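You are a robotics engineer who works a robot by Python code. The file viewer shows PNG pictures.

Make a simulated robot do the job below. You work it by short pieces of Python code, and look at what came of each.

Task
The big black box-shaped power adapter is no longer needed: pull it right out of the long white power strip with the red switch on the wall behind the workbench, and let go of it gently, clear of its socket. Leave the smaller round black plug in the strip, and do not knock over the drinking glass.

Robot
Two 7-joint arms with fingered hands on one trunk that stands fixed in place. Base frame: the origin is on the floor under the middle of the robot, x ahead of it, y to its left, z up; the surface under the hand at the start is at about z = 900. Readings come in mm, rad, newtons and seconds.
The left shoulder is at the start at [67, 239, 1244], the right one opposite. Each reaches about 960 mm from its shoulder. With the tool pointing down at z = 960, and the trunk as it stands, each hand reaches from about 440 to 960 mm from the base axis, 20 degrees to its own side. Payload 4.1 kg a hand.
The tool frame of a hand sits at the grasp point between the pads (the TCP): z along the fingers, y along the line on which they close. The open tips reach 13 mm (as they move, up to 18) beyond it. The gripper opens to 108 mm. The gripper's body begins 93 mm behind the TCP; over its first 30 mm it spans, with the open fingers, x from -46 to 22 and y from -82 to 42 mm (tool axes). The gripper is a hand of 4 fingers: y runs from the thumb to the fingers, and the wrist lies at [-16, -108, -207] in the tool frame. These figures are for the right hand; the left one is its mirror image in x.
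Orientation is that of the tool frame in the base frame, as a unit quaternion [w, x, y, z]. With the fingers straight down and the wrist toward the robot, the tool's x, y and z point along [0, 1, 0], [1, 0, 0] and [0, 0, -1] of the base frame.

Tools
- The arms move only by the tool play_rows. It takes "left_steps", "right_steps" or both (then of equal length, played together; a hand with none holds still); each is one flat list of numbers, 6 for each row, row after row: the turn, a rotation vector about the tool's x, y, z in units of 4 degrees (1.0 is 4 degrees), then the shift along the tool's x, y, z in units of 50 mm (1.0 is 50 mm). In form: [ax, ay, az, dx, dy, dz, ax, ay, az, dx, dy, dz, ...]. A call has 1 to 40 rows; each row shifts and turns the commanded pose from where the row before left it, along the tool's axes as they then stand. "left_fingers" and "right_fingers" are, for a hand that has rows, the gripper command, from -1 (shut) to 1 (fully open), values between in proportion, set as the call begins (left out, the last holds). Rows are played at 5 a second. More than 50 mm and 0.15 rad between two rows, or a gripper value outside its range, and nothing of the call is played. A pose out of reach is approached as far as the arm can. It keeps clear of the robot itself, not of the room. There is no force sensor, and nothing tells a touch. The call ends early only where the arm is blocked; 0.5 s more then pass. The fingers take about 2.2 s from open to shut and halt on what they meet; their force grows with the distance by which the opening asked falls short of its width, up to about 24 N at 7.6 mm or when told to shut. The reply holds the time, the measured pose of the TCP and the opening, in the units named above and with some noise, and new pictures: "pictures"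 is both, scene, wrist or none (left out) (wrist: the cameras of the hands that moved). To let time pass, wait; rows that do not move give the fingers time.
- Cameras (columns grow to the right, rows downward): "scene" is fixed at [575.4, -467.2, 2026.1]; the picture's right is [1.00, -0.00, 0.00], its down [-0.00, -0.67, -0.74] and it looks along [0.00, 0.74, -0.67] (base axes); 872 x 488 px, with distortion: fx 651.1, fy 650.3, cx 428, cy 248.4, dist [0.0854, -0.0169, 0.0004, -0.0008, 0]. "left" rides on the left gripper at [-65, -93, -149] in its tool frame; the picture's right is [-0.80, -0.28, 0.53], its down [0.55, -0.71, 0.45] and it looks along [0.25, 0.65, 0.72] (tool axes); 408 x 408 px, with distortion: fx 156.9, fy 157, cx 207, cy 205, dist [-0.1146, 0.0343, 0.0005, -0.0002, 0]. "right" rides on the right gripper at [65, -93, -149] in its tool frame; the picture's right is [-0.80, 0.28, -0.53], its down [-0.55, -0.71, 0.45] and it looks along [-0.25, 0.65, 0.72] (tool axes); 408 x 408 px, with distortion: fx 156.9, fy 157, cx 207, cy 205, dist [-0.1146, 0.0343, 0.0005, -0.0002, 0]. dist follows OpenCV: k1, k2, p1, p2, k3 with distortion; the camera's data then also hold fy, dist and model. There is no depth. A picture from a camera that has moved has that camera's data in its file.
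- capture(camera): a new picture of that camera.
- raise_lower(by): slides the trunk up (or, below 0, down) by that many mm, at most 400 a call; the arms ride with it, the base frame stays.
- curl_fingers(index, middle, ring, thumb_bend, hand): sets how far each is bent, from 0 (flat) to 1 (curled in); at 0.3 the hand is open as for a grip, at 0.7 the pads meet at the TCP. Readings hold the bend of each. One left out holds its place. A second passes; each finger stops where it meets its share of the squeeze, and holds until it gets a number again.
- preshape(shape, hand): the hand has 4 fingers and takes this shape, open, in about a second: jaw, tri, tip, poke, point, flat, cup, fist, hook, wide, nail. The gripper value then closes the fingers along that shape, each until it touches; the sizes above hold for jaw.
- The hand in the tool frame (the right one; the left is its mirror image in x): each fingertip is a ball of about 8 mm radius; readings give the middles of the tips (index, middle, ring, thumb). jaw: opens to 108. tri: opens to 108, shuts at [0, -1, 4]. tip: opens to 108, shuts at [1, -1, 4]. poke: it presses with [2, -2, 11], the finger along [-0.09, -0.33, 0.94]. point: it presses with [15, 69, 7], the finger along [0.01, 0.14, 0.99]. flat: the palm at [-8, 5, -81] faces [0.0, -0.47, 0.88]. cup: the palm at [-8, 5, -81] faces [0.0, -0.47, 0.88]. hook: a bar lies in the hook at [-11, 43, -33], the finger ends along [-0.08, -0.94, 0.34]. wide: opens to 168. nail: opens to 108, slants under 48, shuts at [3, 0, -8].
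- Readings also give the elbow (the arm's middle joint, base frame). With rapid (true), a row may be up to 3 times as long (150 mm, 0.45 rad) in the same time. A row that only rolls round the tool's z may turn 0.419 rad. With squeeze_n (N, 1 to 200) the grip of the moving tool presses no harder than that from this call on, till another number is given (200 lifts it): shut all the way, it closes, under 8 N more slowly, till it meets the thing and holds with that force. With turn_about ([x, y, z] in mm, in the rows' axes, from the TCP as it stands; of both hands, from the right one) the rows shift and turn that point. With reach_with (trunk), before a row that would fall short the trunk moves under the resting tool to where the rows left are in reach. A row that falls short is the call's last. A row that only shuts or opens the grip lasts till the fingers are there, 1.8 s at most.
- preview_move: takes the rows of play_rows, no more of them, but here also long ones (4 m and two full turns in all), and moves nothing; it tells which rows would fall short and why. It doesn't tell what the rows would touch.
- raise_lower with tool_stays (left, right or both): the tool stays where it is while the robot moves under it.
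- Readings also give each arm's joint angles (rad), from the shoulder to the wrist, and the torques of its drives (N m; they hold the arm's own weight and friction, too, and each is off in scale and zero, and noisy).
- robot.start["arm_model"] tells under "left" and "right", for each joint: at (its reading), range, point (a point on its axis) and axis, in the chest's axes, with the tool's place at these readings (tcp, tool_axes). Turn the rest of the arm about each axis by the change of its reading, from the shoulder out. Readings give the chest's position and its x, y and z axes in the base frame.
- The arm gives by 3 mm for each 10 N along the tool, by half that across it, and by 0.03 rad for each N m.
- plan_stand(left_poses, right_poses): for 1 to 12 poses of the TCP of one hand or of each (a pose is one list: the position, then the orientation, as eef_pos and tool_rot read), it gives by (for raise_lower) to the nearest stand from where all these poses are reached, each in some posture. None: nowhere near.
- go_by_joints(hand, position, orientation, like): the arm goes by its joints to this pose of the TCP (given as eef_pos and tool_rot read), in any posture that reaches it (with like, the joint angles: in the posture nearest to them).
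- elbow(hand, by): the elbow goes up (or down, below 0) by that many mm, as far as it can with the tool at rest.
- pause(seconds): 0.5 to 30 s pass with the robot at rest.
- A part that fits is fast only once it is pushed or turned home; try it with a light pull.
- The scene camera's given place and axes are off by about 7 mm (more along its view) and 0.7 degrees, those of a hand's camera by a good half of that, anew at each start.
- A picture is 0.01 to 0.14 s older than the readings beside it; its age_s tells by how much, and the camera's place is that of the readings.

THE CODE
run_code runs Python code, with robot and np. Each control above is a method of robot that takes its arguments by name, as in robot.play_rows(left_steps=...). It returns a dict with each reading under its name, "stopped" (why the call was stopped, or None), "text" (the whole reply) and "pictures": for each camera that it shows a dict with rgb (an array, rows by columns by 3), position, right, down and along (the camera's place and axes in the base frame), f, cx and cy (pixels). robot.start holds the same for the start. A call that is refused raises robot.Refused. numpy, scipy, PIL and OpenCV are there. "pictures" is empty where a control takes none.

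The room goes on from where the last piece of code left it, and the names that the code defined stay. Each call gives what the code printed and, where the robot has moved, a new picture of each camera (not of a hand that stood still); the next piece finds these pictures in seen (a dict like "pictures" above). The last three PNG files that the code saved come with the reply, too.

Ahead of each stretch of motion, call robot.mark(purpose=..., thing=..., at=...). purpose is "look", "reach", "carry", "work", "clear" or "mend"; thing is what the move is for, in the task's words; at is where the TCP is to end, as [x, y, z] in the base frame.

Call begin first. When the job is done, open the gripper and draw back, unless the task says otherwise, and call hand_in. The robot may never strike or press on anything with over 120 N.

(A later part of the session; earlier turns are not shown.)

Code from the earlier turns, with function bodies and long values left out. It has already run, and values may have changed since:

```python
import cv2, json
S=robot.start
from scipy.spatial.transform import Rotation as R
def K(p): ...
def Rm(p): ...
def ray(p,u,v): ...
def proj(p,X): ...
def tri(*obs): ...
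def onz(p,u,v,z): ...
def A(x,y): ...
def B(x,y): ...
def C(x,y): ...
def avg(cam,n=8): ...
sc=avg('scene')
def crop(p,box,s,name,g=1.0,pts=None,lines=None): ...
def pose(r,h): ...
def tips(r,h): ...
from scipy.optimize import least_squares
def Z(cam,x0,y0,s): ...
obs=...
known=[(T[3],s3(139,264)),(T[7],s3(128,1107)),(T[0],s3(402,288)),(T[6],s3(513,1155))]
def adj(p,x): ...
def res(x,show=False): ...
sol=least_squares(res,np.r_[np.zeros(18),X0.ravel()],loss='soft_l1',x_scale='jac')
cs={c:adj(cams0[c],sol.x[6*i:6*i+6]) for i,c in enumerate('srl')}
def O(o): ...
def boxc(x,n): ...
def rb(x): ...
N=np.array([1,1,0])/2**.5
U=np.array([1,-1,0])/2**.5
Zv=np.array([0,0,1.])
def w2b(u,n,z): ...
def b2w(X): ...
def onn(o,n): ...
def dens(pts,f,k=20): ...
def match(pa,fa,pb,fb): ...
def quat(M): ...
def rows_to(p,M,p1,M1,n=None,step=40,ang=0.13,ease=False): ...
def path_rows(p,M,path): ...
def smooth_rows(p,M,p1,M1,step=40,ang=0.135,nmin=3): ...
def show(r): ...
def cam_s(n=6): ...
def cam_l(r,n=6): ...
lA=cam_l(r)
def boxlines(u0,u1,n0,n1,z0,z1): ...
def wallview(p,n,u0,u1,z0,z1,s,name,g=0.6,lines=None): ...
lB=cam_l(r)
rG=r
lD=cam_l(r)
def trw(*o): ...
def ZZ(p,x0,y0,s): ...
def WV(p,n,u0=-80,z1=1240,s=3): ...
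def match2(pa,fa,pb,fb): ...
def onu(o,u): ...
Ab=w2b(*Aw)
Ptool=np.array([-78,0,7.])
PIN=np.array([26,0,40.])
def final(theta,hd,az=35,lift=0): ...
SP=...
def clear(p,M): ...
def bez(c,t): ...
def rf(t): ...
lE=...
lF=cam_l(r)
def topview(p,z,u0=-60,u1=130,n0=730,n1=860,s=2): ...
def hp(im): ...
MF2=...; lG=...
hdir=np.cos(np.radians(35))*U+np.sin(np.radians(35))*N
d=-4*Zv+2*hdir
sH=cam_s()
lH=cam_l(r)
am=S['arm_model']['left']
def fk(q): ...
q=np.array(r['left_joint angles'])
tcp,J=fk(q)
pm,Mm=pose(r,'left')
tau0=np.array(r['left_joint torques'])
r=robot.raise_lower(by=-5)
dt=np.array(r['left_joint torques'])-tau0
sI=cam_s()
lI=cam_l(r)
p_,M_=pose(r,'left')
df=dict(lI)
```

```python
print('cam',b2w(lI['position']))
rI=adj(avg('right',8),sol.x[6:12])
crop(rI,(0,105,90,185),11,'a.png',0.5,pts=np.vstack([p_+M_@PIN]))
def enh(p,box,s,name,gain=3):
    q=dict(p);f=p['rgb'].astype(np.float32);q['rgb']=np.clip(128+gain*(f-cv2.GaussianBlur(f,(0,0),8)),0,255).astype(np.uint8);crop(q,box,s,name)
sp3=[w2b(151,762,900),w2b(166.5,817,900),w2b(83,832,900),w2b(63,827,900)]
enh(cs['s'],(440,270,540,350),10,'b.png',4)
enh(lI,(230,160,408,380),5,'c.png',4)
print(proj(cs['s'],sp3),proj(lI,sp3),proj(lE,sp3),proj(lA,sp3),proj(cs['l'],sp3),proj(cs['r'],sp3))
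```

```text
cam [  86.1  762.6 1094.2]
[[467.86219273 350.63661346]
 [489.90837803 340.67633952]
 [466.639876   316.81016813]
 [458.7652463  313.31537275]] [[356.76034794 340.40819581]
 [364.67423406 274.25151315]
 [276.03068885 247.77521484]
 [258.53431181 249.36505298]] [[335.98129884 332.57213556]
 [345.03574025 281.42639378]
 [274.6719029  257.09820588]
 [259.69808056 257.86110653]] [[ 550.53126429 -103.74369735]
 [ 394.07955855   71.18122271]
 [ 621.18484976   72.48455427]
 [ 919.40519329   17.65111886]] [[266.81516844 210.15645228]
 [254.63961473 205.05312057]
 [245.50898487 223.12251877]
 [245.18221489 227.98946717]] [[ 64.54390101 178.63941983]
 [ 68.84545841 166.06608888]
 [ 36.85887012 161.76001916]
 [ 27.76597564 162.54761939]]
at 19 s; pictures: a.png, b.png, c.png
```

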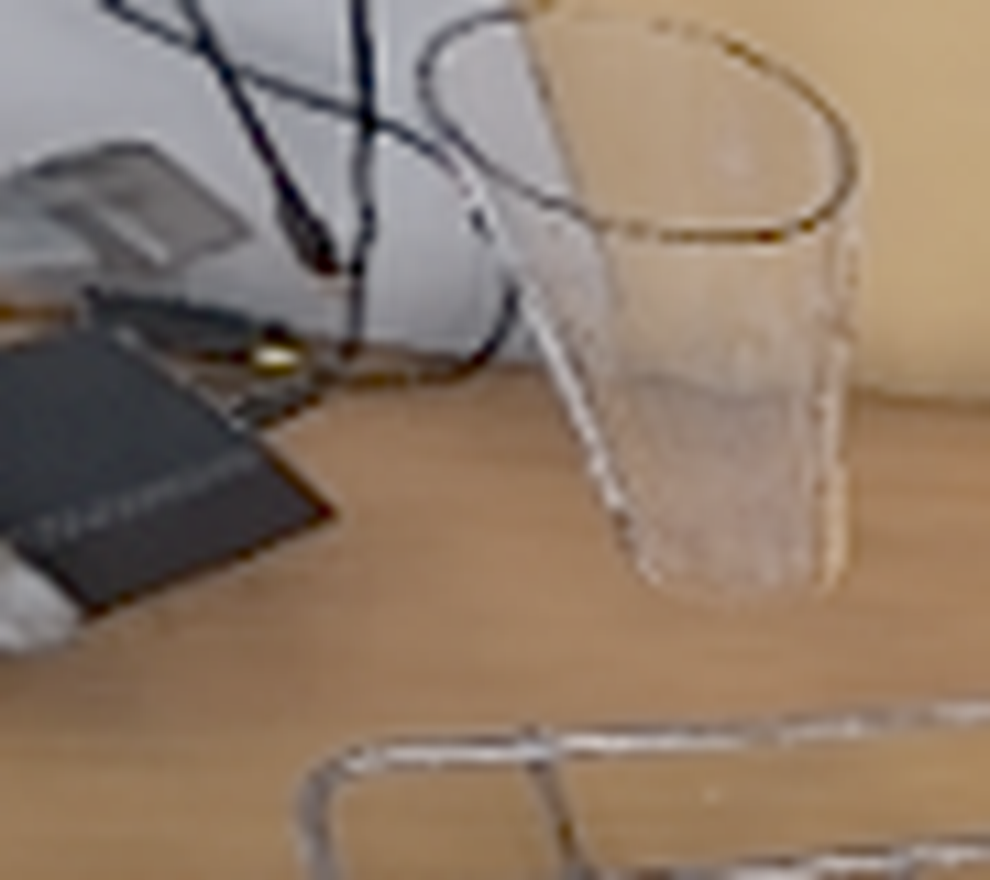

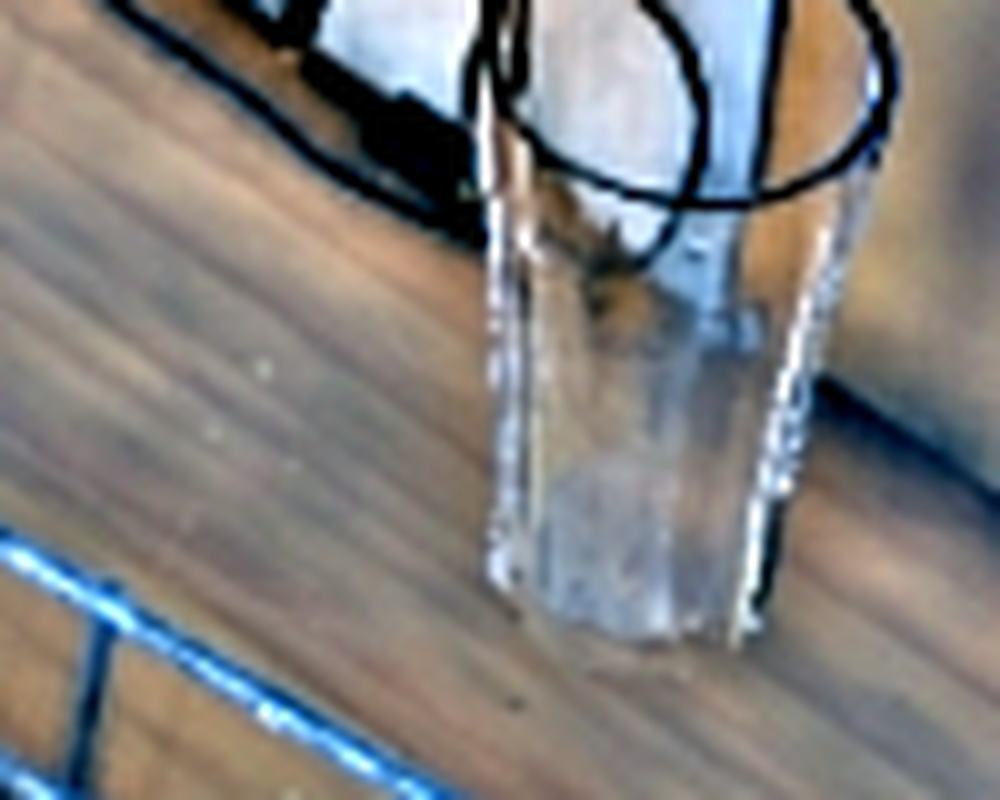

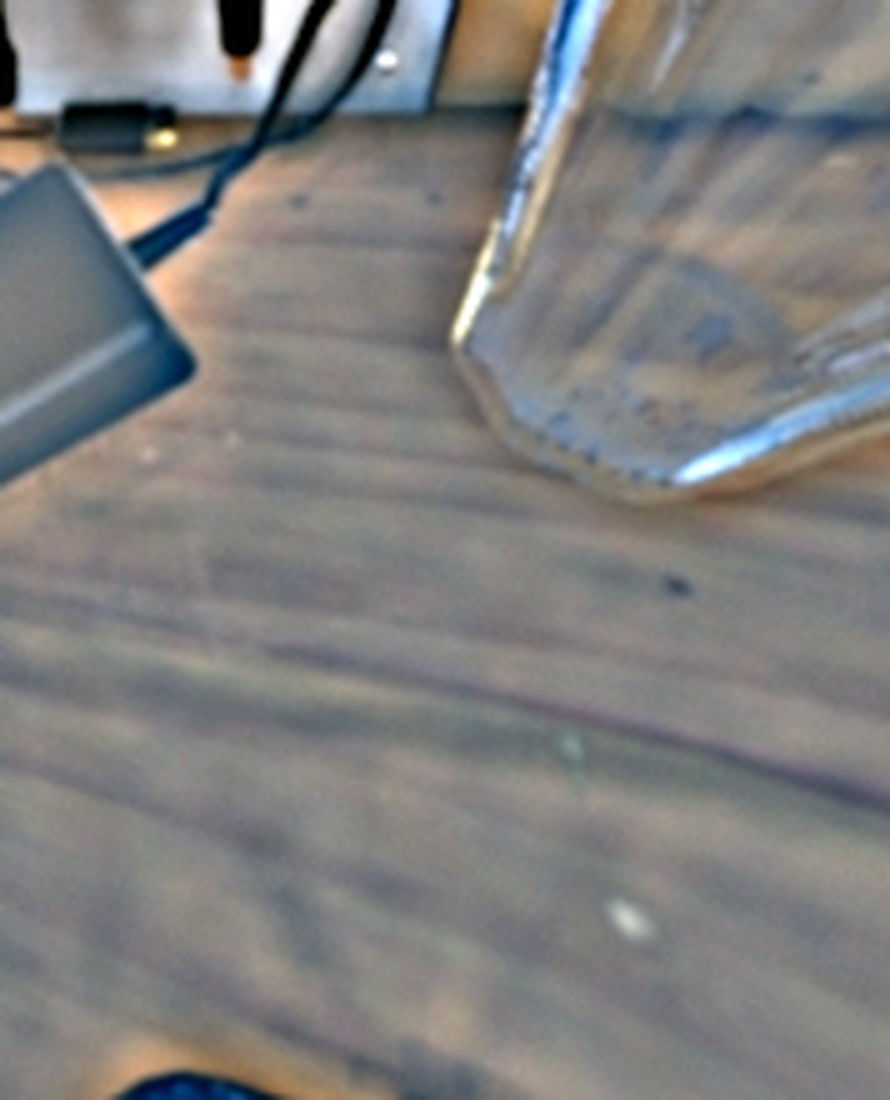

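```python
views={'s':(cs['s'],None),'r':(cs['r'],None),'rI':(rI,None),'l':(cs['l'],'L'),'lA':(lA,'L'),'lB':(lB,'L'),'lD':(lD,'L'),'lE':(lE,'L'),'lF':(lF,'L'),'lI':(lI,'L')}
sb=Z('s',440,270,10);ic=Z('lI',230,160,5);ra=Z('rI',0,105,11);sI_=Z('s',400,190,7);iB=Z('lI',140,0,4);fB=Z('lF',140,0,4);eB=Z('lE',100,60,3)
def wv(nm,p,n): return lambda x,y:(nm,*proj(p,w2b(-80+x/3,n,1240-y/3))[0])
aW=wv('lA',lA,900);sW=wv('s',cs['s'],900);dW=wv('lD',lD,890);bB=Z('lB',130,130,4);dB=Z('lD',130,130,4)
ob=dict(obs);ob.pop('plugtip');ob.pop('adFBL')
ob.update({
'S1':[sb(292,795),ic(628,920),ra(712,794),eB(706,827)],
'S2':[sb(515,703),ic(677,586),fB(861,1119),eB(737,671)],
'S3':[sb(293,465),ic(233,438),eB(525,594)],
'S4':[sb(213,432),ic(150,455),eB(482,597)],
'screw2':[ic(386,60),aW(556,883),fB(664,729),dW(541,846),eB(608,398)],
'pcorner':[ic(432,112),aW(588,937),fB(695,772),dW(572,894)],
'gold':[ic(165,138),ra(272,355)],
'slotL':[aW(192,172),sW(220,133),dB(483,930)],
'earth':[aW(212,212),sW(240,180),dB(543,952)],
'adc':[iB(515,934),ra(340,513),sI_(478,798)],
'adP':[iB(525,812),ra(318,388),sI_(528,718)],
'rackp':[sb(112,600),ra(535,748)],
})
ob['diamond']=ob['diamond']+[aW(805,104)]
nm2=list(ob);Ls=[k for k,v in views.items() if v[1]]
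def toolM(p): return Rm(p).T
def build(x):
    c={'s':adj(views['s'][0],x[:6]),'r':adj(views['r'][0],x[6:12]),'rI':adj(views['rI'][0],x[6:12])}
    for i,k in enumerate(Ls):
        p=views[k][0];Mc=toolM(p);e=x[18+6*i:24+6*i]
        c[k]=adj(p,np.r_[Mc@x[12:15]+e[:3],Mc@x[15:18]+e[3:]])
    return c
nc=18+6*len(Ls)
X0=np.array([tri(*[(views[c][0],u,v) for c,u,v in ob[n]])[0] for n in nm2])
Mc0=toolM(cs['l'])
kn=known+[(tips(rG,'left')[2],Z('s',440,160,8)(607,500))]
def res2(x,show=False):
    c=build(x);X=x[nc:].reshape(-1,3);rr=[]
    for n,Xi in zip(nm2,X):
        e=[proj(c[k],Xi)[0]-[u,v] for k,u,v in ob[n]]
        if show: print(n,b2w(Xi),np.round(e,1).tolist())
        rr+=list(np.ravel(e)/0.5)
    for Xi,(k,u,v) in kn: rr+=list((proj(c[k],Xi)[0]-[u,v])/1.2)
    a=x[:12]+sol.x[:12]
    rr+=list(a[0:3]/0.009)+list(a[3:6]/7)+list(a[6:9]/0.007)+list(a[9:12]/3)
    rr+=list((Mc0@x[12:15]+sol.x[12:15])/0.007)+list((Mc0@x[15:18]+sol.x[15:18])/3)
    e=x[18:nc].reshape(-1,6);rr+=list((e[:,:3]/0.003).ravel())+list((e[:,3:]/1.2).ravel())
    return np.array(rr)
s2_=least_squares(res2,np.r_[np.zeros(nc),X0.ravel()],loss='soft_l1',x_scale='jac',max_nfev=40)
res2(s2_.x,True);print(s2_.x[:18].reshape(3,6).round(4))
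XX=dict(zip(nm2,s2_.x[nc:].reshape(-1,3)))
print('tool',(XX['adc']-p_)@M_,(XX['adP']-p_)@M_)
```

```text
rim [ 161.3  863.2 1064.6] [[-0.2, -0.4], [1.0, 0.3], [-0.3, 0.2]]
redsw [-179.5  906.6 1180.3] [[0.1, -0.3], [0.4, 0.1]]
diamond [ 222.   950.6 1227.5] [[-0.0, -0.0], [0.1, 0.0], [0.2, -0.3], [0.2, 0.3]]
screw [-305.4  941.4  914. ] [[-0.0, 0.0], [-0.0, -0.0]]
platered [ 426.2  511.2 1161.7] [[-0.2, -0.0], [0.2, 0.5], [-0.5, -0.2]]
barcode [ 725.1  969.5 1222.6] [[0.1, -0.2], [-1.0, 1.0], [0.2, -0.3]]
cube1 [111.1 552.3 911.3] [[0.0, -0.0], [0.0, 0.0]]
cube2 [124.3 427.7 908.4] [[-0.0, 0.0], [0.0, -0.0]]
cube3 [254.3 569.2 910.9] [[0.2, -0.2], [0.0, 1.0]]
cube4 [270.1 443.4 913.3] [[0.0, 0.1], [-0.1, -0.4], [0.2, 0.1]]
bagtip [ 482.  1031.8 1357.3] [[0.0, 0.3], [-0.1, -0.4]]
rackc [ 80.  727.5 962. ] [[-0.5, -0.1], [0.7, -0.3], [-0.2, 0.3]]
rackm [268.3 755.8 956.1] [[-0.0, 0.1], [-0.0, -0.2]]
cordtop [ 139.6  910.8 1206.9] [[0.0, 0.1], [-0.0, -0.0]]
kink [ 100.   904.  1034.1] [[-0.0, 0.3], [-0.0, -0.3]]
adFBR [ 141.1  877.4 1099.6] [[0.0, -0.2], [0.0, 0.2]]
adFTR [ 141.   876.3 1189.4] [[0.0, 0.5], [-0.0, -0.2]]
hexend [813.1 849.8 903.1] [[0.2, -0.5], [0.3, 0.3]]
clip [ 788.   937.3 1114.9] [[0.5, 0.5], [0.8, 0.5], [0.1, -0.3]]
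stud [ 282.2  952.3 1165.9] [[0.0, 0.0], [-0.3, 0.6], [-0.7, -0.7]]
S1 [150.9 761.6 903.9] [[0.0, 0.1], [0.0, 0.1], [0.0, -0.3], [-0.1, -0.1]]
S2 [167.5 816.2 903. ] [[0.1, -0.0], [-0.0, -0.2], [0.2, 0.1], [-0.1, 0.1]]
S3 [ 85.4 833.4 901.9] [[0.0, -0.0], [-0.0, 0.4], [0.1, -0.5]]
S4 [ 66.9 826.6 903.5] [[0.0, 0.1], [-0.2, -0.3], [0.2, 0.3]]
screw2 [119.7 940.4 918.6] [[0.1, 0.1], [0.4, 0.3], [0.1, 0.3], [-0.2, 0.4], [0.2, 0.1]]
pcorner [134.5 942.1 895.8] [[-0.2, -0.1], [-0.4, -0.5], [-0.7, -0.7], [0.1, -0.4]]
gold [ 61.6 916.1 913.4] [[-0.1, 0.0], [0.1, -0.1]]
slotL [ -13.3  906.8 1186.4] [[-4.2, -2.3], [0.4, 0.2], [0.5, 14.1]]
earth [ -10.1  908.1 1169. ] [[0.4, 0.6], [-0.4, -0.2], [-0.2, -0.9]]
adc [ 77.3 836.3 935. ] [[0.2, -0.1], [-0.2, 0.2], [-0.2, 0.1]]
adP [ 78.4 859.3 957.5] [[0.2, 0.1], [-0.6, 0.6], [0.3, -0.3]]
rackp [118.4 737.3 961.5] [[-0.1, 0.2], [-0.0, -0.3]]
[[-1.1000e-03  3.3000e-03  1.1000e-03  2.6531e+00  1.7119e+00 -7.7960e-01]
 [ 1.6000e-03  2.5000e-03  1.9000e-03  1.5970e-01 -1.8065e+00 -7.2390e-01]
 [-2.0000e-03 -3.0000e-04 -3.2000e-03  2.1888e+00 -1.4803e+00  4.1400e-02]]
tool [-62.80658293 -25.23694546  17.60854254] [-81.61838689  -6.94081274  -0.97012255]
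at 19 s; pictures: none, as the robot has not moved
```

```python
pm,Mm=pose(r,'left')
piv=pm+MF2@Ptool
path=[]
for t in (0.25,0.5,0.72,0.88,1.0):
    M=final(13+6.5*t,88,35)[1];path.append((piv-M@Ptool,M))
print(clear(*path[-1]),b2w(path[-1][0]),'edge',b2w(path[-1][0]+path[-1][1]@np.array([30,0,19.])))
rows=path_rows(pm,MF2,path)
print(robot.preview_move(left_steps=rows)['text'])
print(robot.plan_stand(left_poses=[list(map(float,path[-1][0]))+quat(path[-1][1])]))
```

```text
({'glass': (51, 'ad'), 'thick': (36, 'fing'), 'rack': (46, 'thumb'), 'wall': (20, 'ad'), 'bench': (-20, 'ad')}, 271) [ 10.8 820.6 929.2] edge [ -7.2 808.  901.3]
every row is in reach
left fingertips at the last pose, as now bent (base frame): [[603.0, 599.0, 927.0], [586.0, 602.0, 921.0], [568.0, 607.0, 920.0], [580.0, 542.0, 925.0]]
{'stopped': None, 'text': 'by: 0.0', 'by': 0.0, 'pictures': {}}
at 19 s; pictures: scene
```

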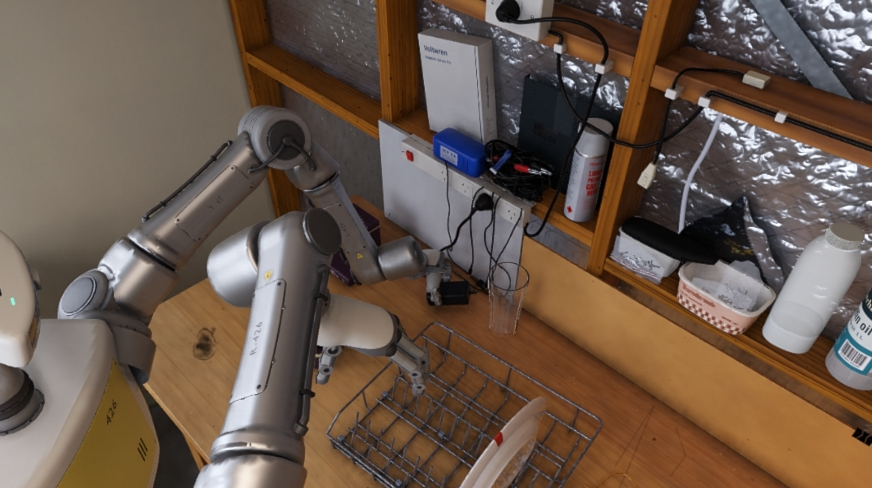

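```python
tau0=np.array(r['left_joint torques'])
robot.mark(purpose='carry',thing='big black power adapter',at=[float(x) for x in path[-1][0]])
r=robot.play_rows(left_steps=rows,squeeze_n=8);MF3=path[-1][1]
def rep(prev):
    global p_,M_
    show(r);print([l for l in r['text'].split('\n') if 'reach' in l or 'block' in l])
    dt=np.array(r['left_joint torques'])-tau0;J=fk(np.array(r['left_joint angles']))[1]
    print(r['left_bend'],dt,'F',np.linalg.lstsq(-J[:3].T/1000,dt,rcond=None)[0])
    s_=cam_s();l_=cam_l(r)
    p_,M_=pose(r,'left')
    crop(s_,(400,190,540,330),7,'a.png',0.6)
    crop(l_,(140,0,408,310),4,'b.png',0.6)
    df=dict(l_);df['rgb']=np.clip(128+3*(l_['rgb'].astype(float)-prev['rgb']),0,255).astype(np.uint8);crop(df,(160,150,320,310),5,'c.png')
    return s_,l_
sJ,lJ=rep(lI);print('err',p_-path[-1][0],R.from_matrix(MF3.T@M_).as_rotvec())
```

```text
stopped None t 20.9 tcp(w) [  9.2 817.8 935.8] width 41.3
axes(w) [[-0.78, -0.548, -0.302], [-0.573, 0.82, -0.005], [0.251, 0.169, -0.953]]
tips(w) [[1.2, 847.5, 933.6], [-13.3, 837.9, 927.9], [-29.3, 828.0, 926.3], [26.8, 790.0, 932.0]] tool [[-9.4, 28.9, 5.1], [9.0, 29.4, 5.3], [27.3, 30.4, 1.1], [2.7, -32.9, 3.3]]
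q [-1.152, 2.529, 0.243, 1.885, 0.757, -0.698, 3.012] tau [15.28, 1.57, 3.48, -3.62, -0.45, -0.87, 0.11] elbow [280.6, 500.5, 1409.8] chest [5.2, 2.7, 1237.5]
[]
[0.54, 0.54, 0.54, 0.53] [-0.35  1.15 -0.64 -0.75  0.08 -0.12  0.16] F [-3.82559393 -1.61594035  3.87914437]
err [-3.08681625 -0.80256878  6.6128528 ] [ 0.00527802  0.0333507  -0.00108663]
at 21 s; pictures: scene, left, a.png, b.png, c.png
```

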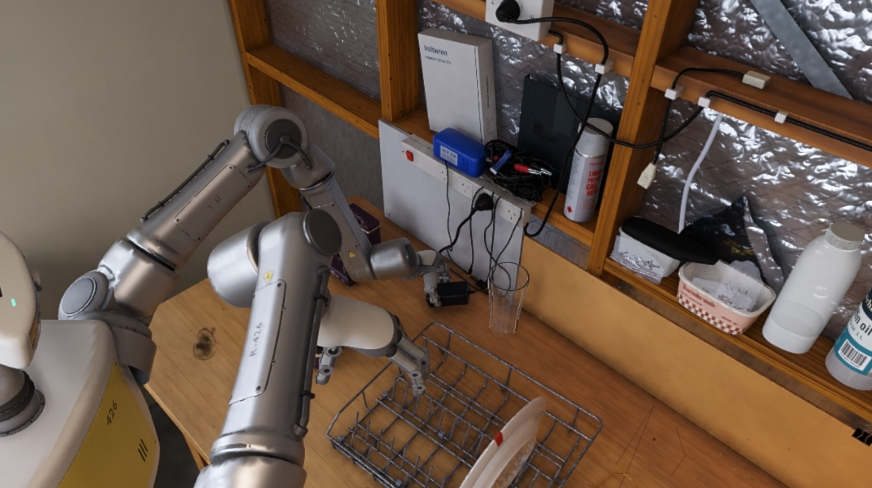

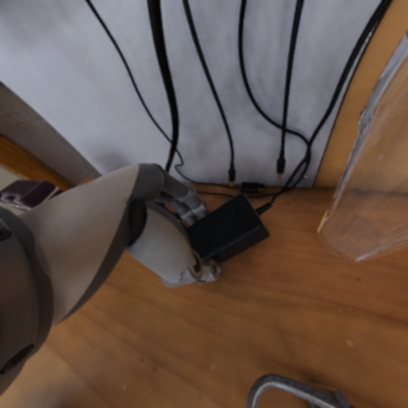

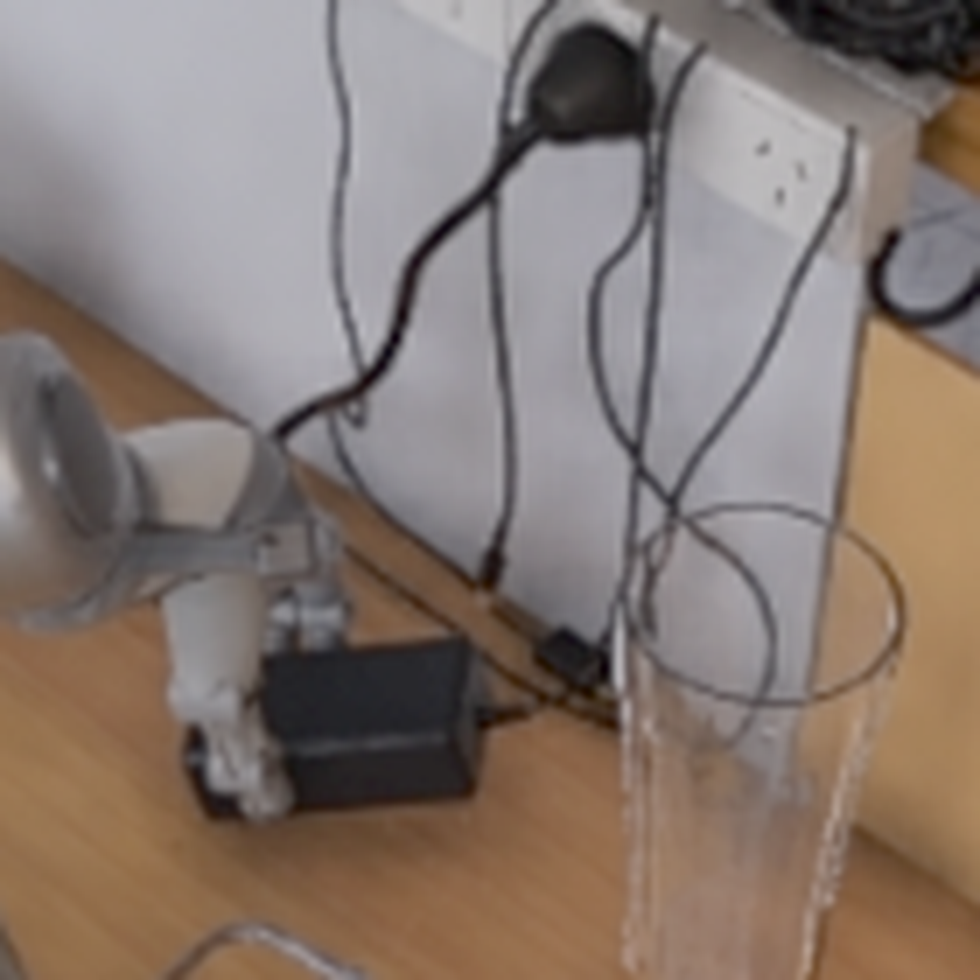

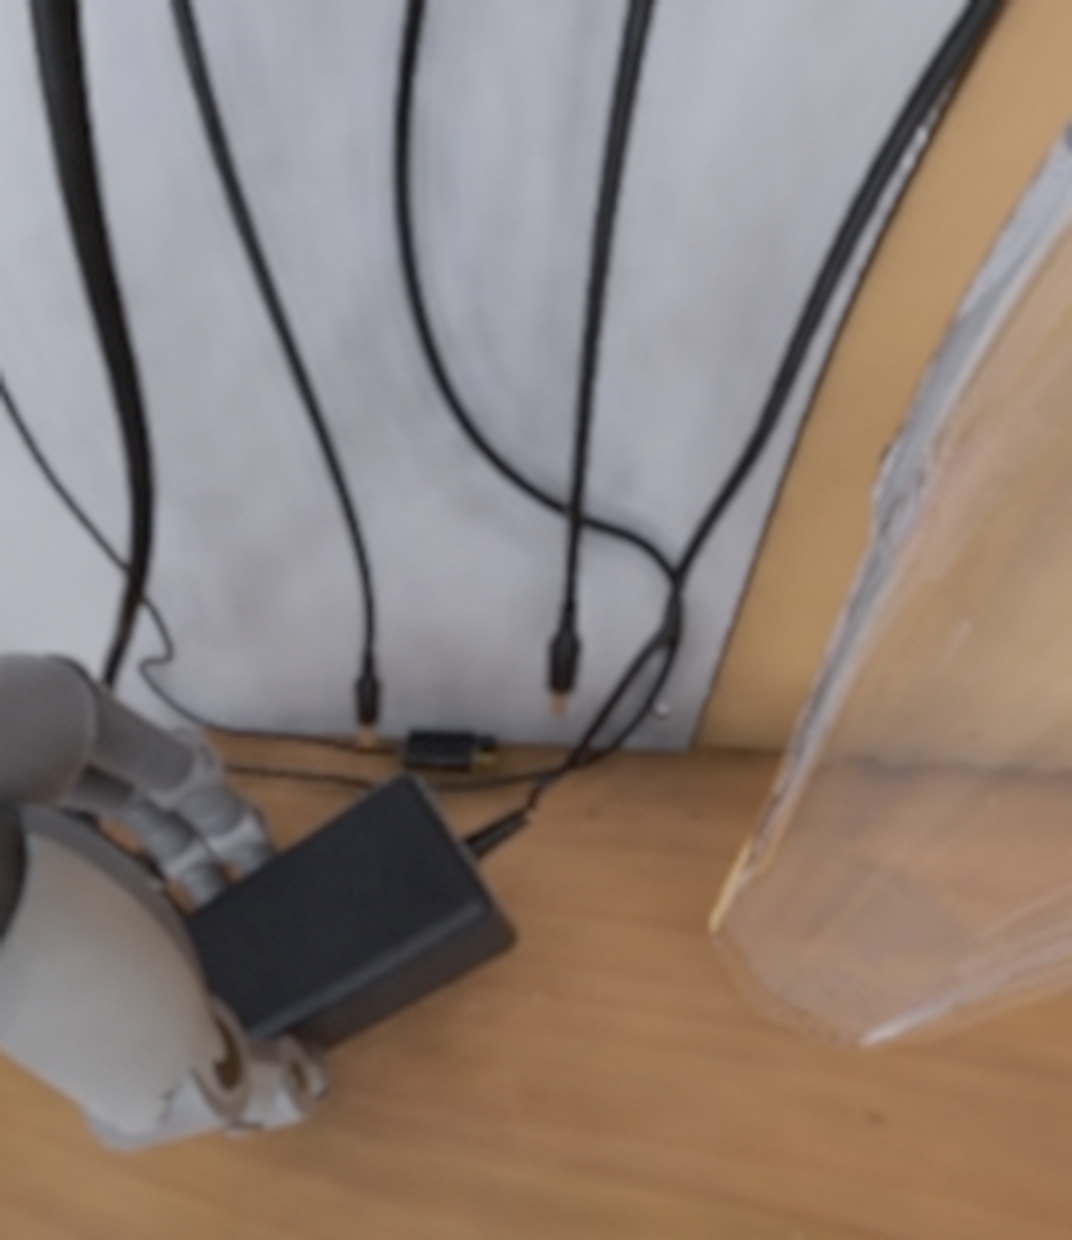

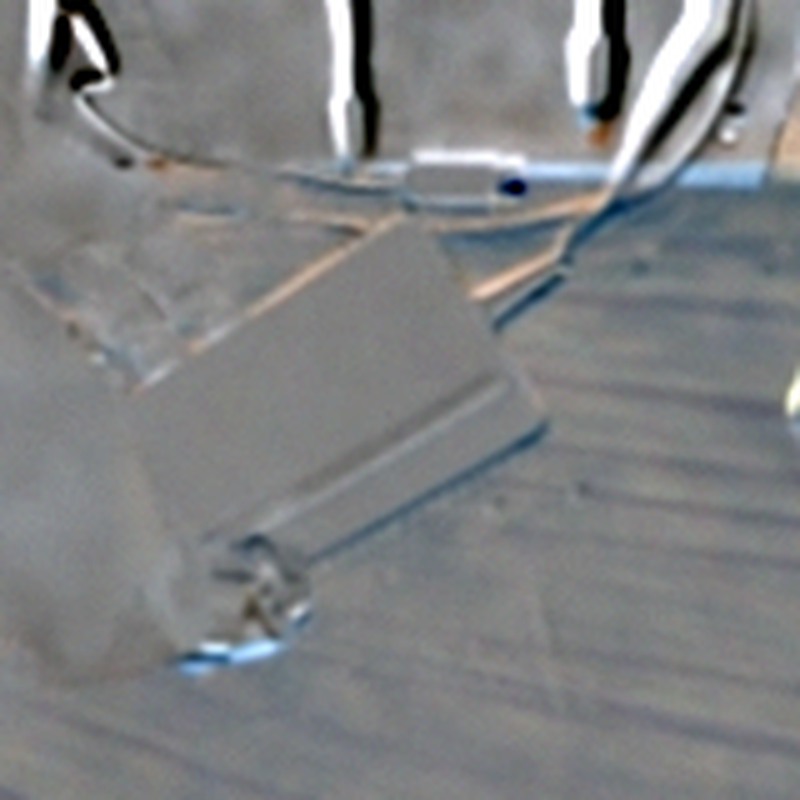

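```python
print([l for l in r['text'].split('\n') if ':' not in l[:24] or 'short' in l])
pm,Mm=pose(r,'left');tau0=np.array(r['left_joint torques'])
robot.mark(purpose='carry',thing='big black power adapter',at=[float(x) for x in pm-7*Zv])
r=robot.raise_lower(by=-7)
sK,lK=rep(lJ);print('moved',p_-pm)
```

```text
["left joints allow a turn about the tool's z of: [0.0, 0.0]", 'trunk travel left (down, up): [-745.0, 195.0]']
stopped None t 21.8 tcp(w) [  9.6 819.5 930.8] width 42.0
axes(w) [[-0.78, -0.548, -0.302], [-0.573, 0.82, -0.005], [0.251, 0.169, -0.953]]
tips(w) [[1.7, 849.2, 928.6], [-12.9, 839.6, 922.9], [-28.8, 829.7, 921.3], [27.2, 791.7, 927.0]] tool [[-9.4, 28.9, 5.1], [9.0, 29.4, 5.3], [27.3, 30.4, 1.1], [2.7, -32.9, 3.3]]
q [-1.155, 2.532, 0.241, 1.88, 0.756, -0.695, 3.018] tau [11.87, 1.31, 2.53, -2.32, -0.12, -0.19, -0.09] elbow [284.2, 500.7, 1398.0] chest [4.3, 1.3, 1233.8]
[]
[0.54, 0.54, 0.54, 0.53] [-3.41 -0.26 -0.95  1.3   0.33  0.68 -0.2 ] F [-1.17466021 -0.75198095  7.51777093]
moved [ 1.5  0.9 -5. ]
at 22 s; pictures: scene, right, left, a.png, b.png, c.png
```

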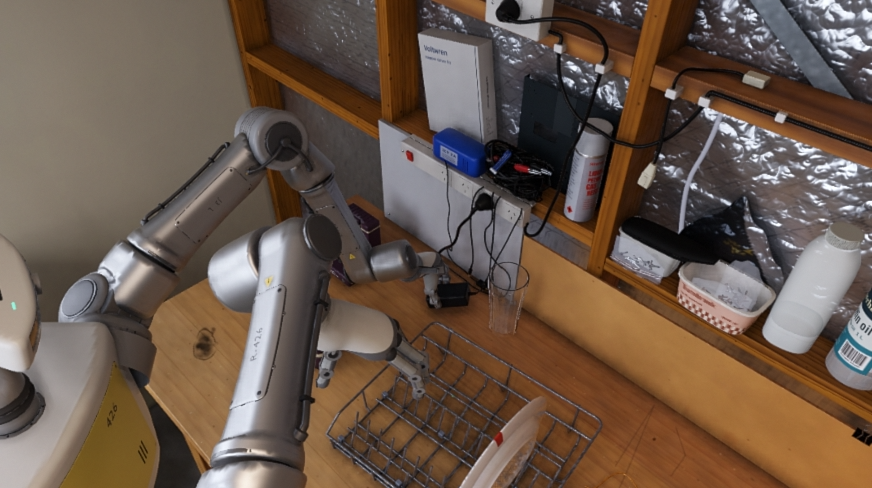

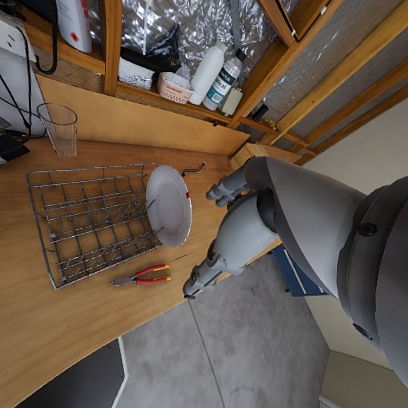

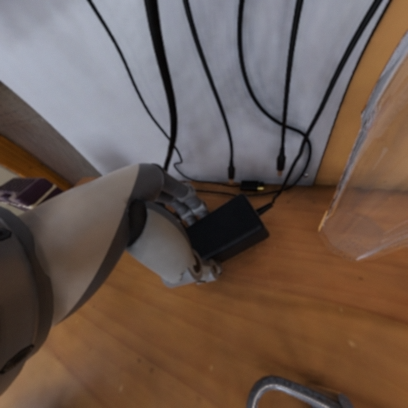

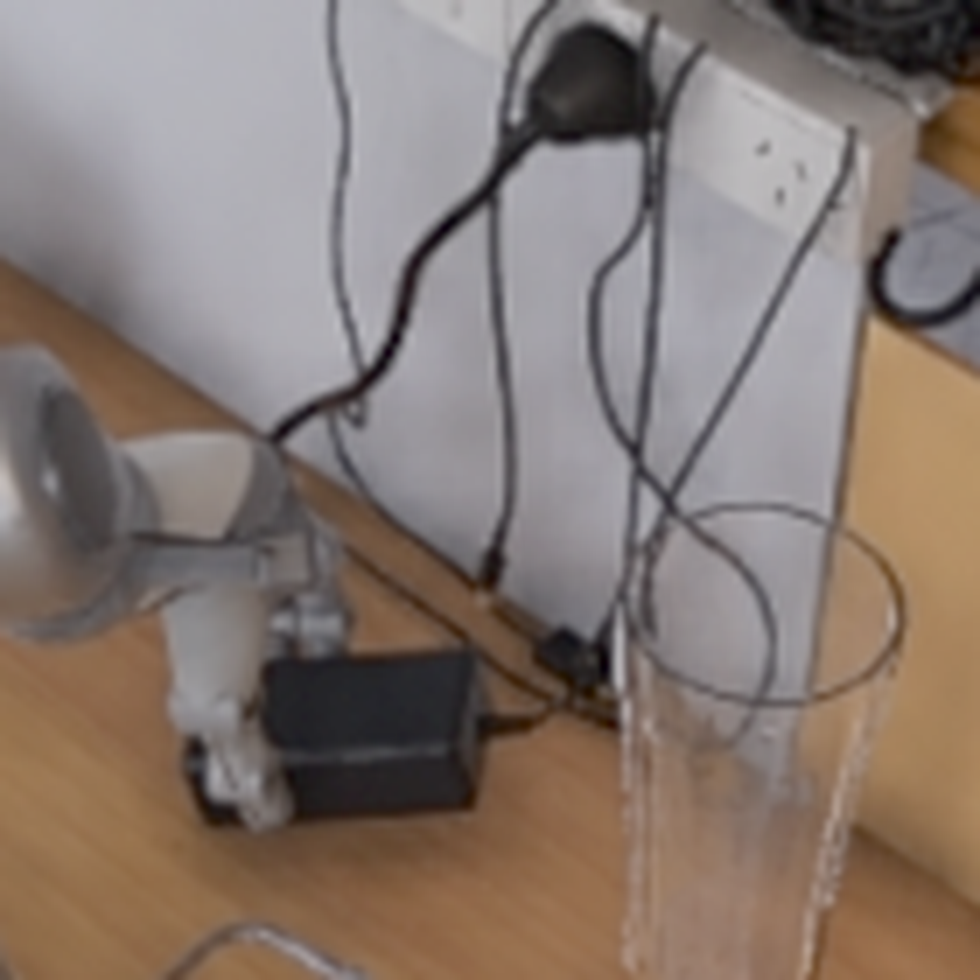

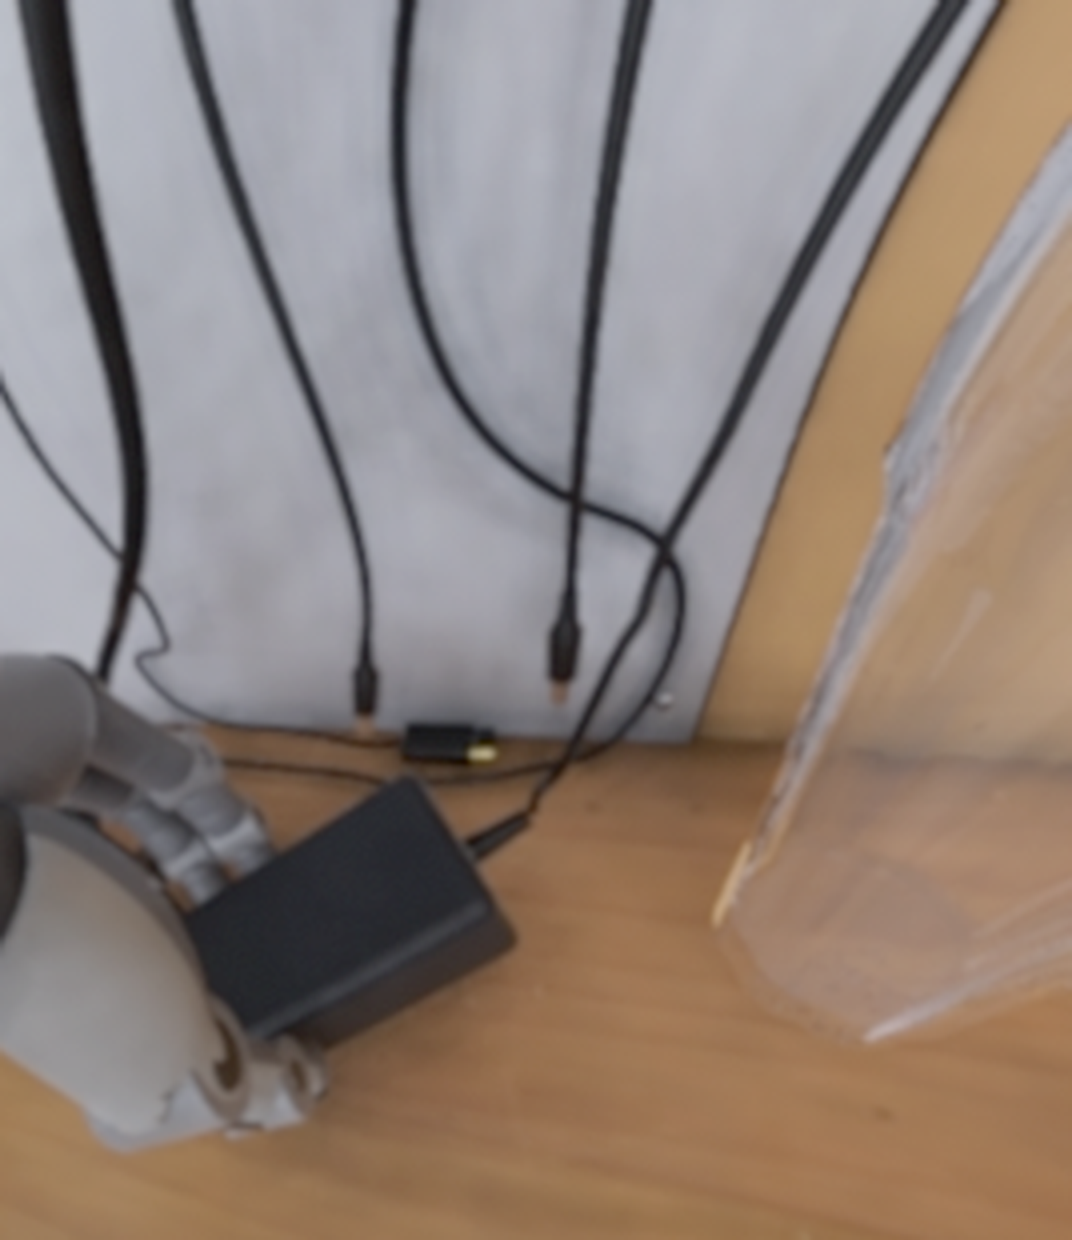

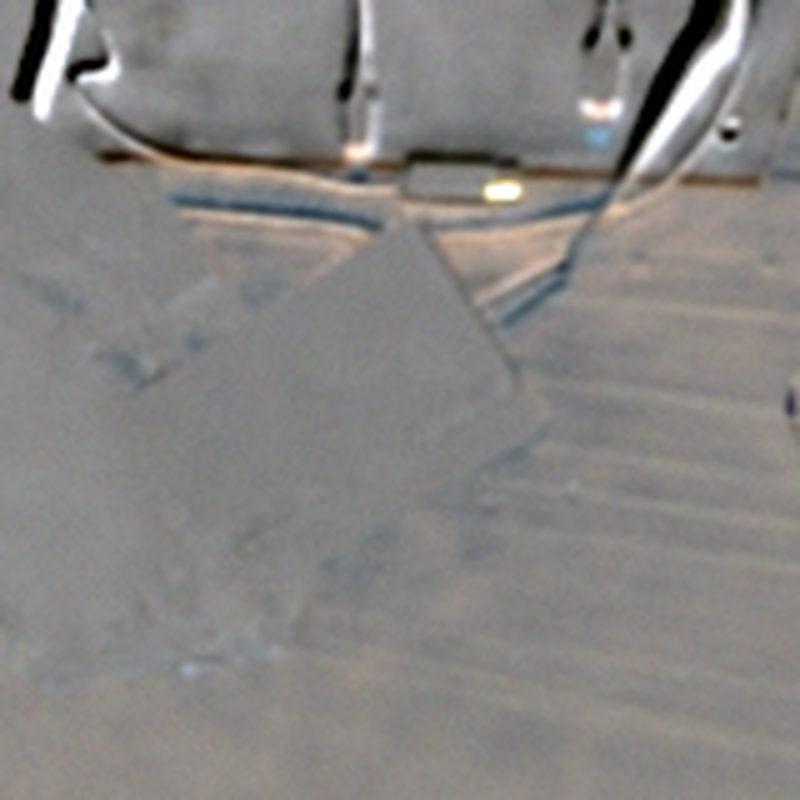

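```python
pm,Mm=pose(r,'left');tau0=np.array(r['left_joint torques'])
robot.mark(purpose='clear',thing='big black power adapter',at=[float(x) for x in pm])
r=robot.play_rows(left_steps=[0.0]*12,left_fingers=0.3)
sL,lL=rep(lK);print('moved',p_-pm)
```

```text
stopped None t 23.3 tcp(w) [  7.7 820.  928.7] width 69.2
axes(w) [[-0.78, -0.548, -0.302], [-0.573, 0.82, -0.005], [0.251, 0.169, -0.953]]
tips(w) [[-8.9, 861.1, 927.2], [-22.8, 850.9, 921.7], [-38.0, 841.3, 919.6], [28.7, 781.3, 924.8]] tool [[-9.1, 43.2, 4.2], [9.0, 42.8, 4.2], [26.8, 43.7, 0.8], [6.0, -43.8, 2.4]]
q [-1.159, 2.532, 0.243, 1.88, 0.752, -0.695, 3.021] tau [15.3, 1.09, 3.34, -2.98, -0.47, -0.75, 0.07] elbow [283.2, 498.6, 1398.9] chest [4.3, 2.0, 1233.5]
[]
[0.44, 0.44, 0.44, 0.44] [ 3.43 -0.22  0.81 -0.66 -0.35 -0.56  0.16] F [ 3.79937858  1.67256068 -9.50981387]
moved [-1.   1.7 -2.1]
at 23 s; pictures: scene, left, a.png, b.png, c.png
```

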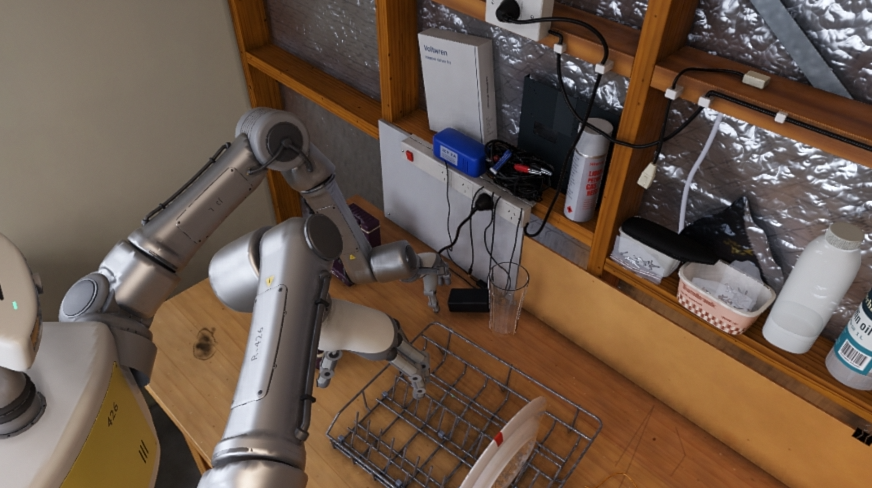

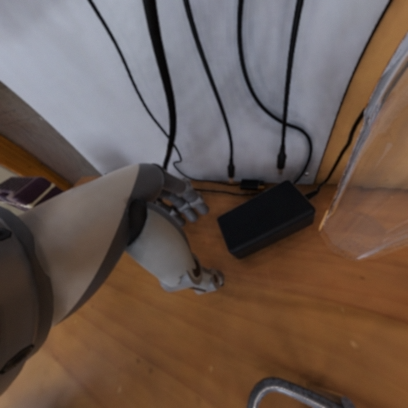

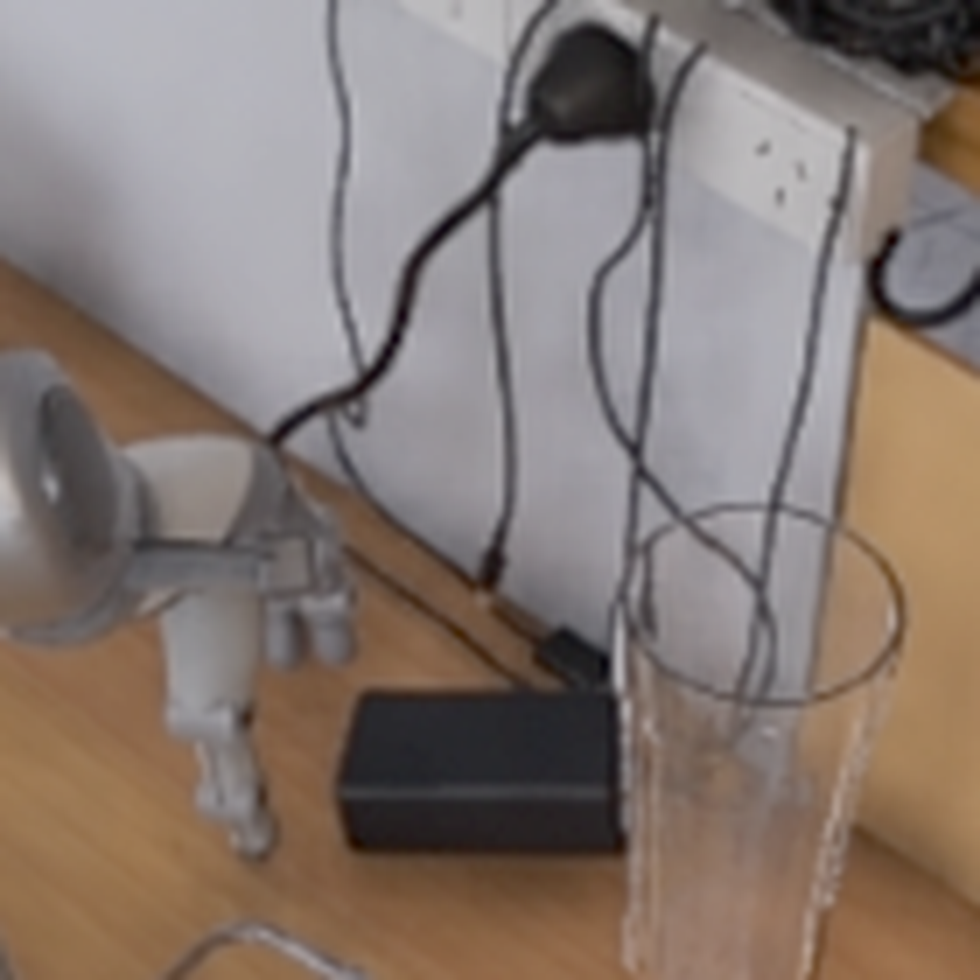

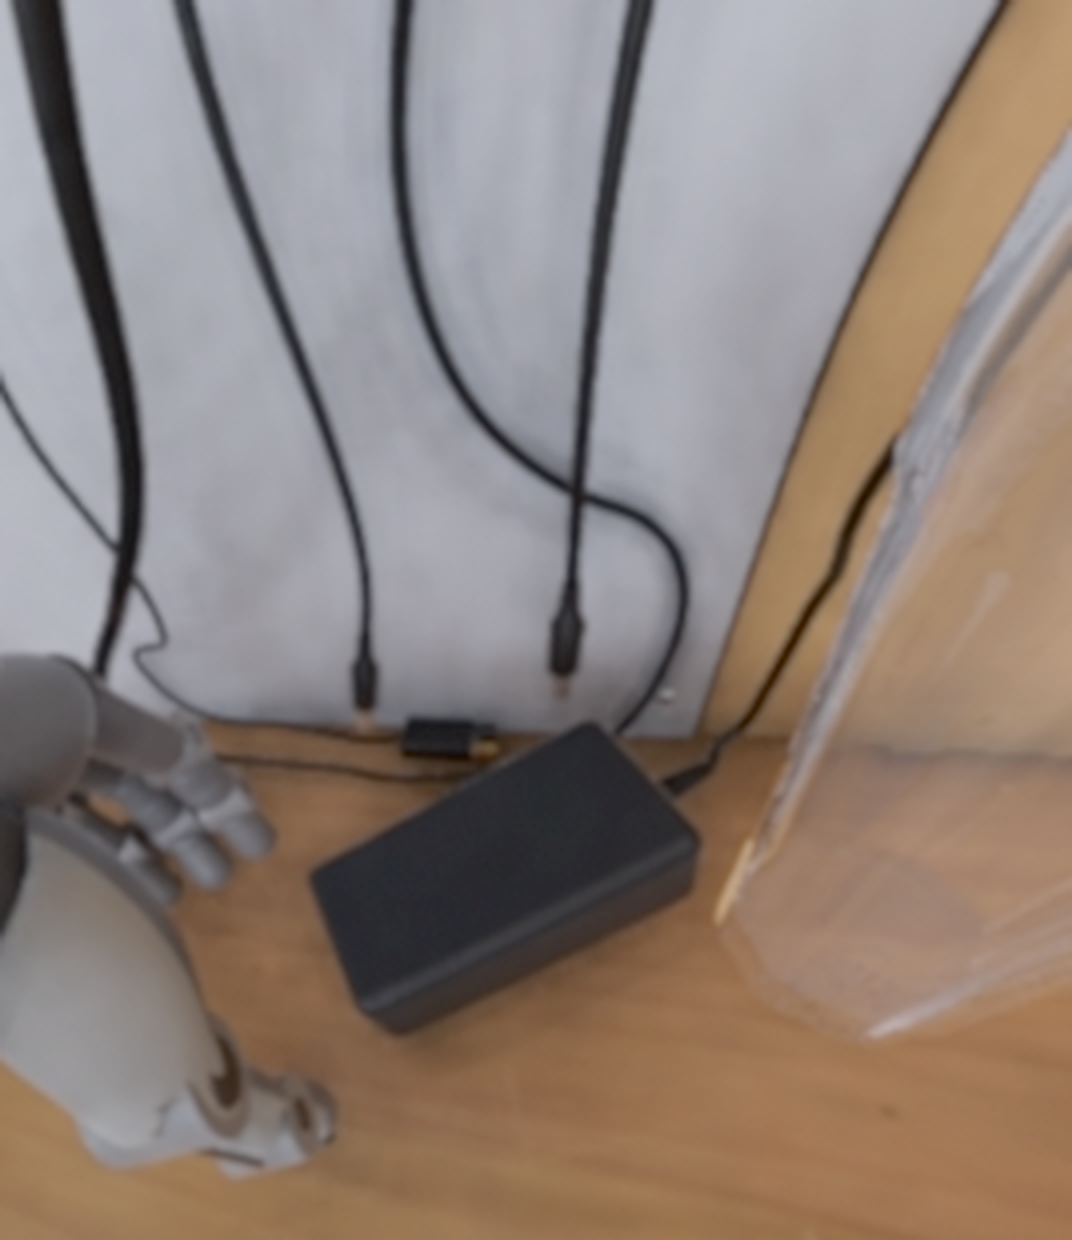

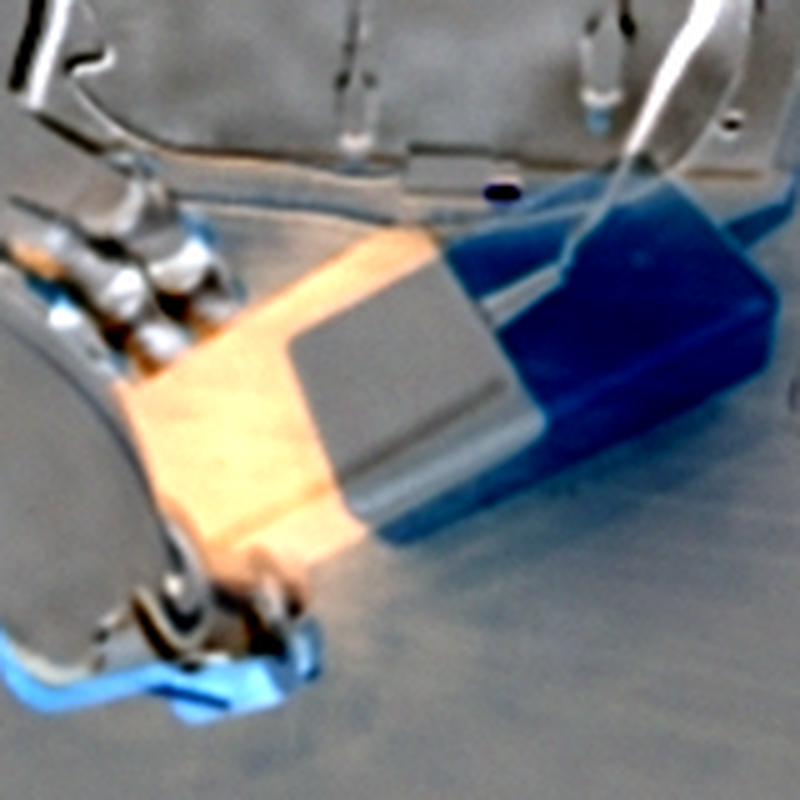

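```python
pm,Mm=pose(r,'left')
pE=w2b(-30,715,1150);MEnd=final(5,88,5)[1]
rv2=R.from_matrix(Mm.T@MEnd).as_rotvec()
ctrl=[pm,pm-70*Mm[:,2]-10*N,w2b(-25,745,1080),pE]
w=np.r_[0.4,0.75,np.ones(6),0.75,0.4];ts=np.cumsum(w)/w.sum()
path=[(bez(ctrl,t),Mm@R.from_rotvec(rv2*t).as_matrix()) for t in ts]
SP['ad']=[];SP['fing']=[((x,y,z),11) for x in (-9,10,28) for y,z in ((43,4),(52,-12),(55,-38),(42,-62),(28,-88))];SP['thumb'][0]=((6,-44,3),10);SP['thumb'][1]=((6,-52,-14),12)
cl=[clear(p,M)[0] for p,M in path];mn={k:min(c[k][0] for c in cl) for k in cl[0]};print(mn)
rows=path_rows(pm,Mm,path)
pv=robot.preview_move(left_steps=rows)['text'];print(pv)
if 'every row is in reach' in pv and min(mn.values())>8:
    robot.mark(purpose='clear',thing='big black power adapter',at=[float(x) for x in pE])
    r=robot.play_rows(left_steps=rows,left_fingers=0.6);show(r)
    sM=cam_s();lM=cam_l(r)
    crop(sM,(400,170,550,345),6,'a.png',0.6)
    crop(lM,(120,20,408,308),4,'b.png',0.6)
    df=dict(sM);df['rgb']=np.clip(128+2*(sM['rgb'].astype(float)-sc['rgb']),0,255).astype(np.uint8);crop(df,(300,60,700,488),2,'c.png')
```

```text
{'glass': 87, 'thick': 23, 'rack': 45, 'wall': 24, 'bench': 15}
every row is in reach
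left fingertips at the last pose, as now bent (base frame): [[519.0, 552.0, 1146.0], [506.0, 564.0, 1145.0], [492.0, 576.0, 1147.0], [453.0, 495.0, 1146.0]]
stopped None t 25.8 tcp(w) [ -28.3  714.2 1149.7] width 86.8
axes(w) [[-0.993, -0.087, -0.084], [-0.087, 0.996, -0.003], [0.084, 0.004, -0.996]]
tips(w) [[-23.2, 765.6, 1145.8], [-41.6, 764.1, 1144.9], [-60.5, 762.1, 1148.1], [-29.5, 662.7, 1146.3]] tool [[-9.2, 50.8, 4.5], [9.3, 50.9, 3.9], [28.0, 50.5, -0.9], [6.0, -51.2, 3.1]]
q [0.197, 2.316, -0.401, 2.337, 1.276, -0.908, 1.826] tau [6.55, 14.64, 6.86, -4.39, -1.18, -0.23, 0.07] elbow [71.9, 528.3, 1481.6] chest [3.7, 0.7, 1229.4]
at 26 s; pictures: scene, left, a.png, b.png, c.png
```

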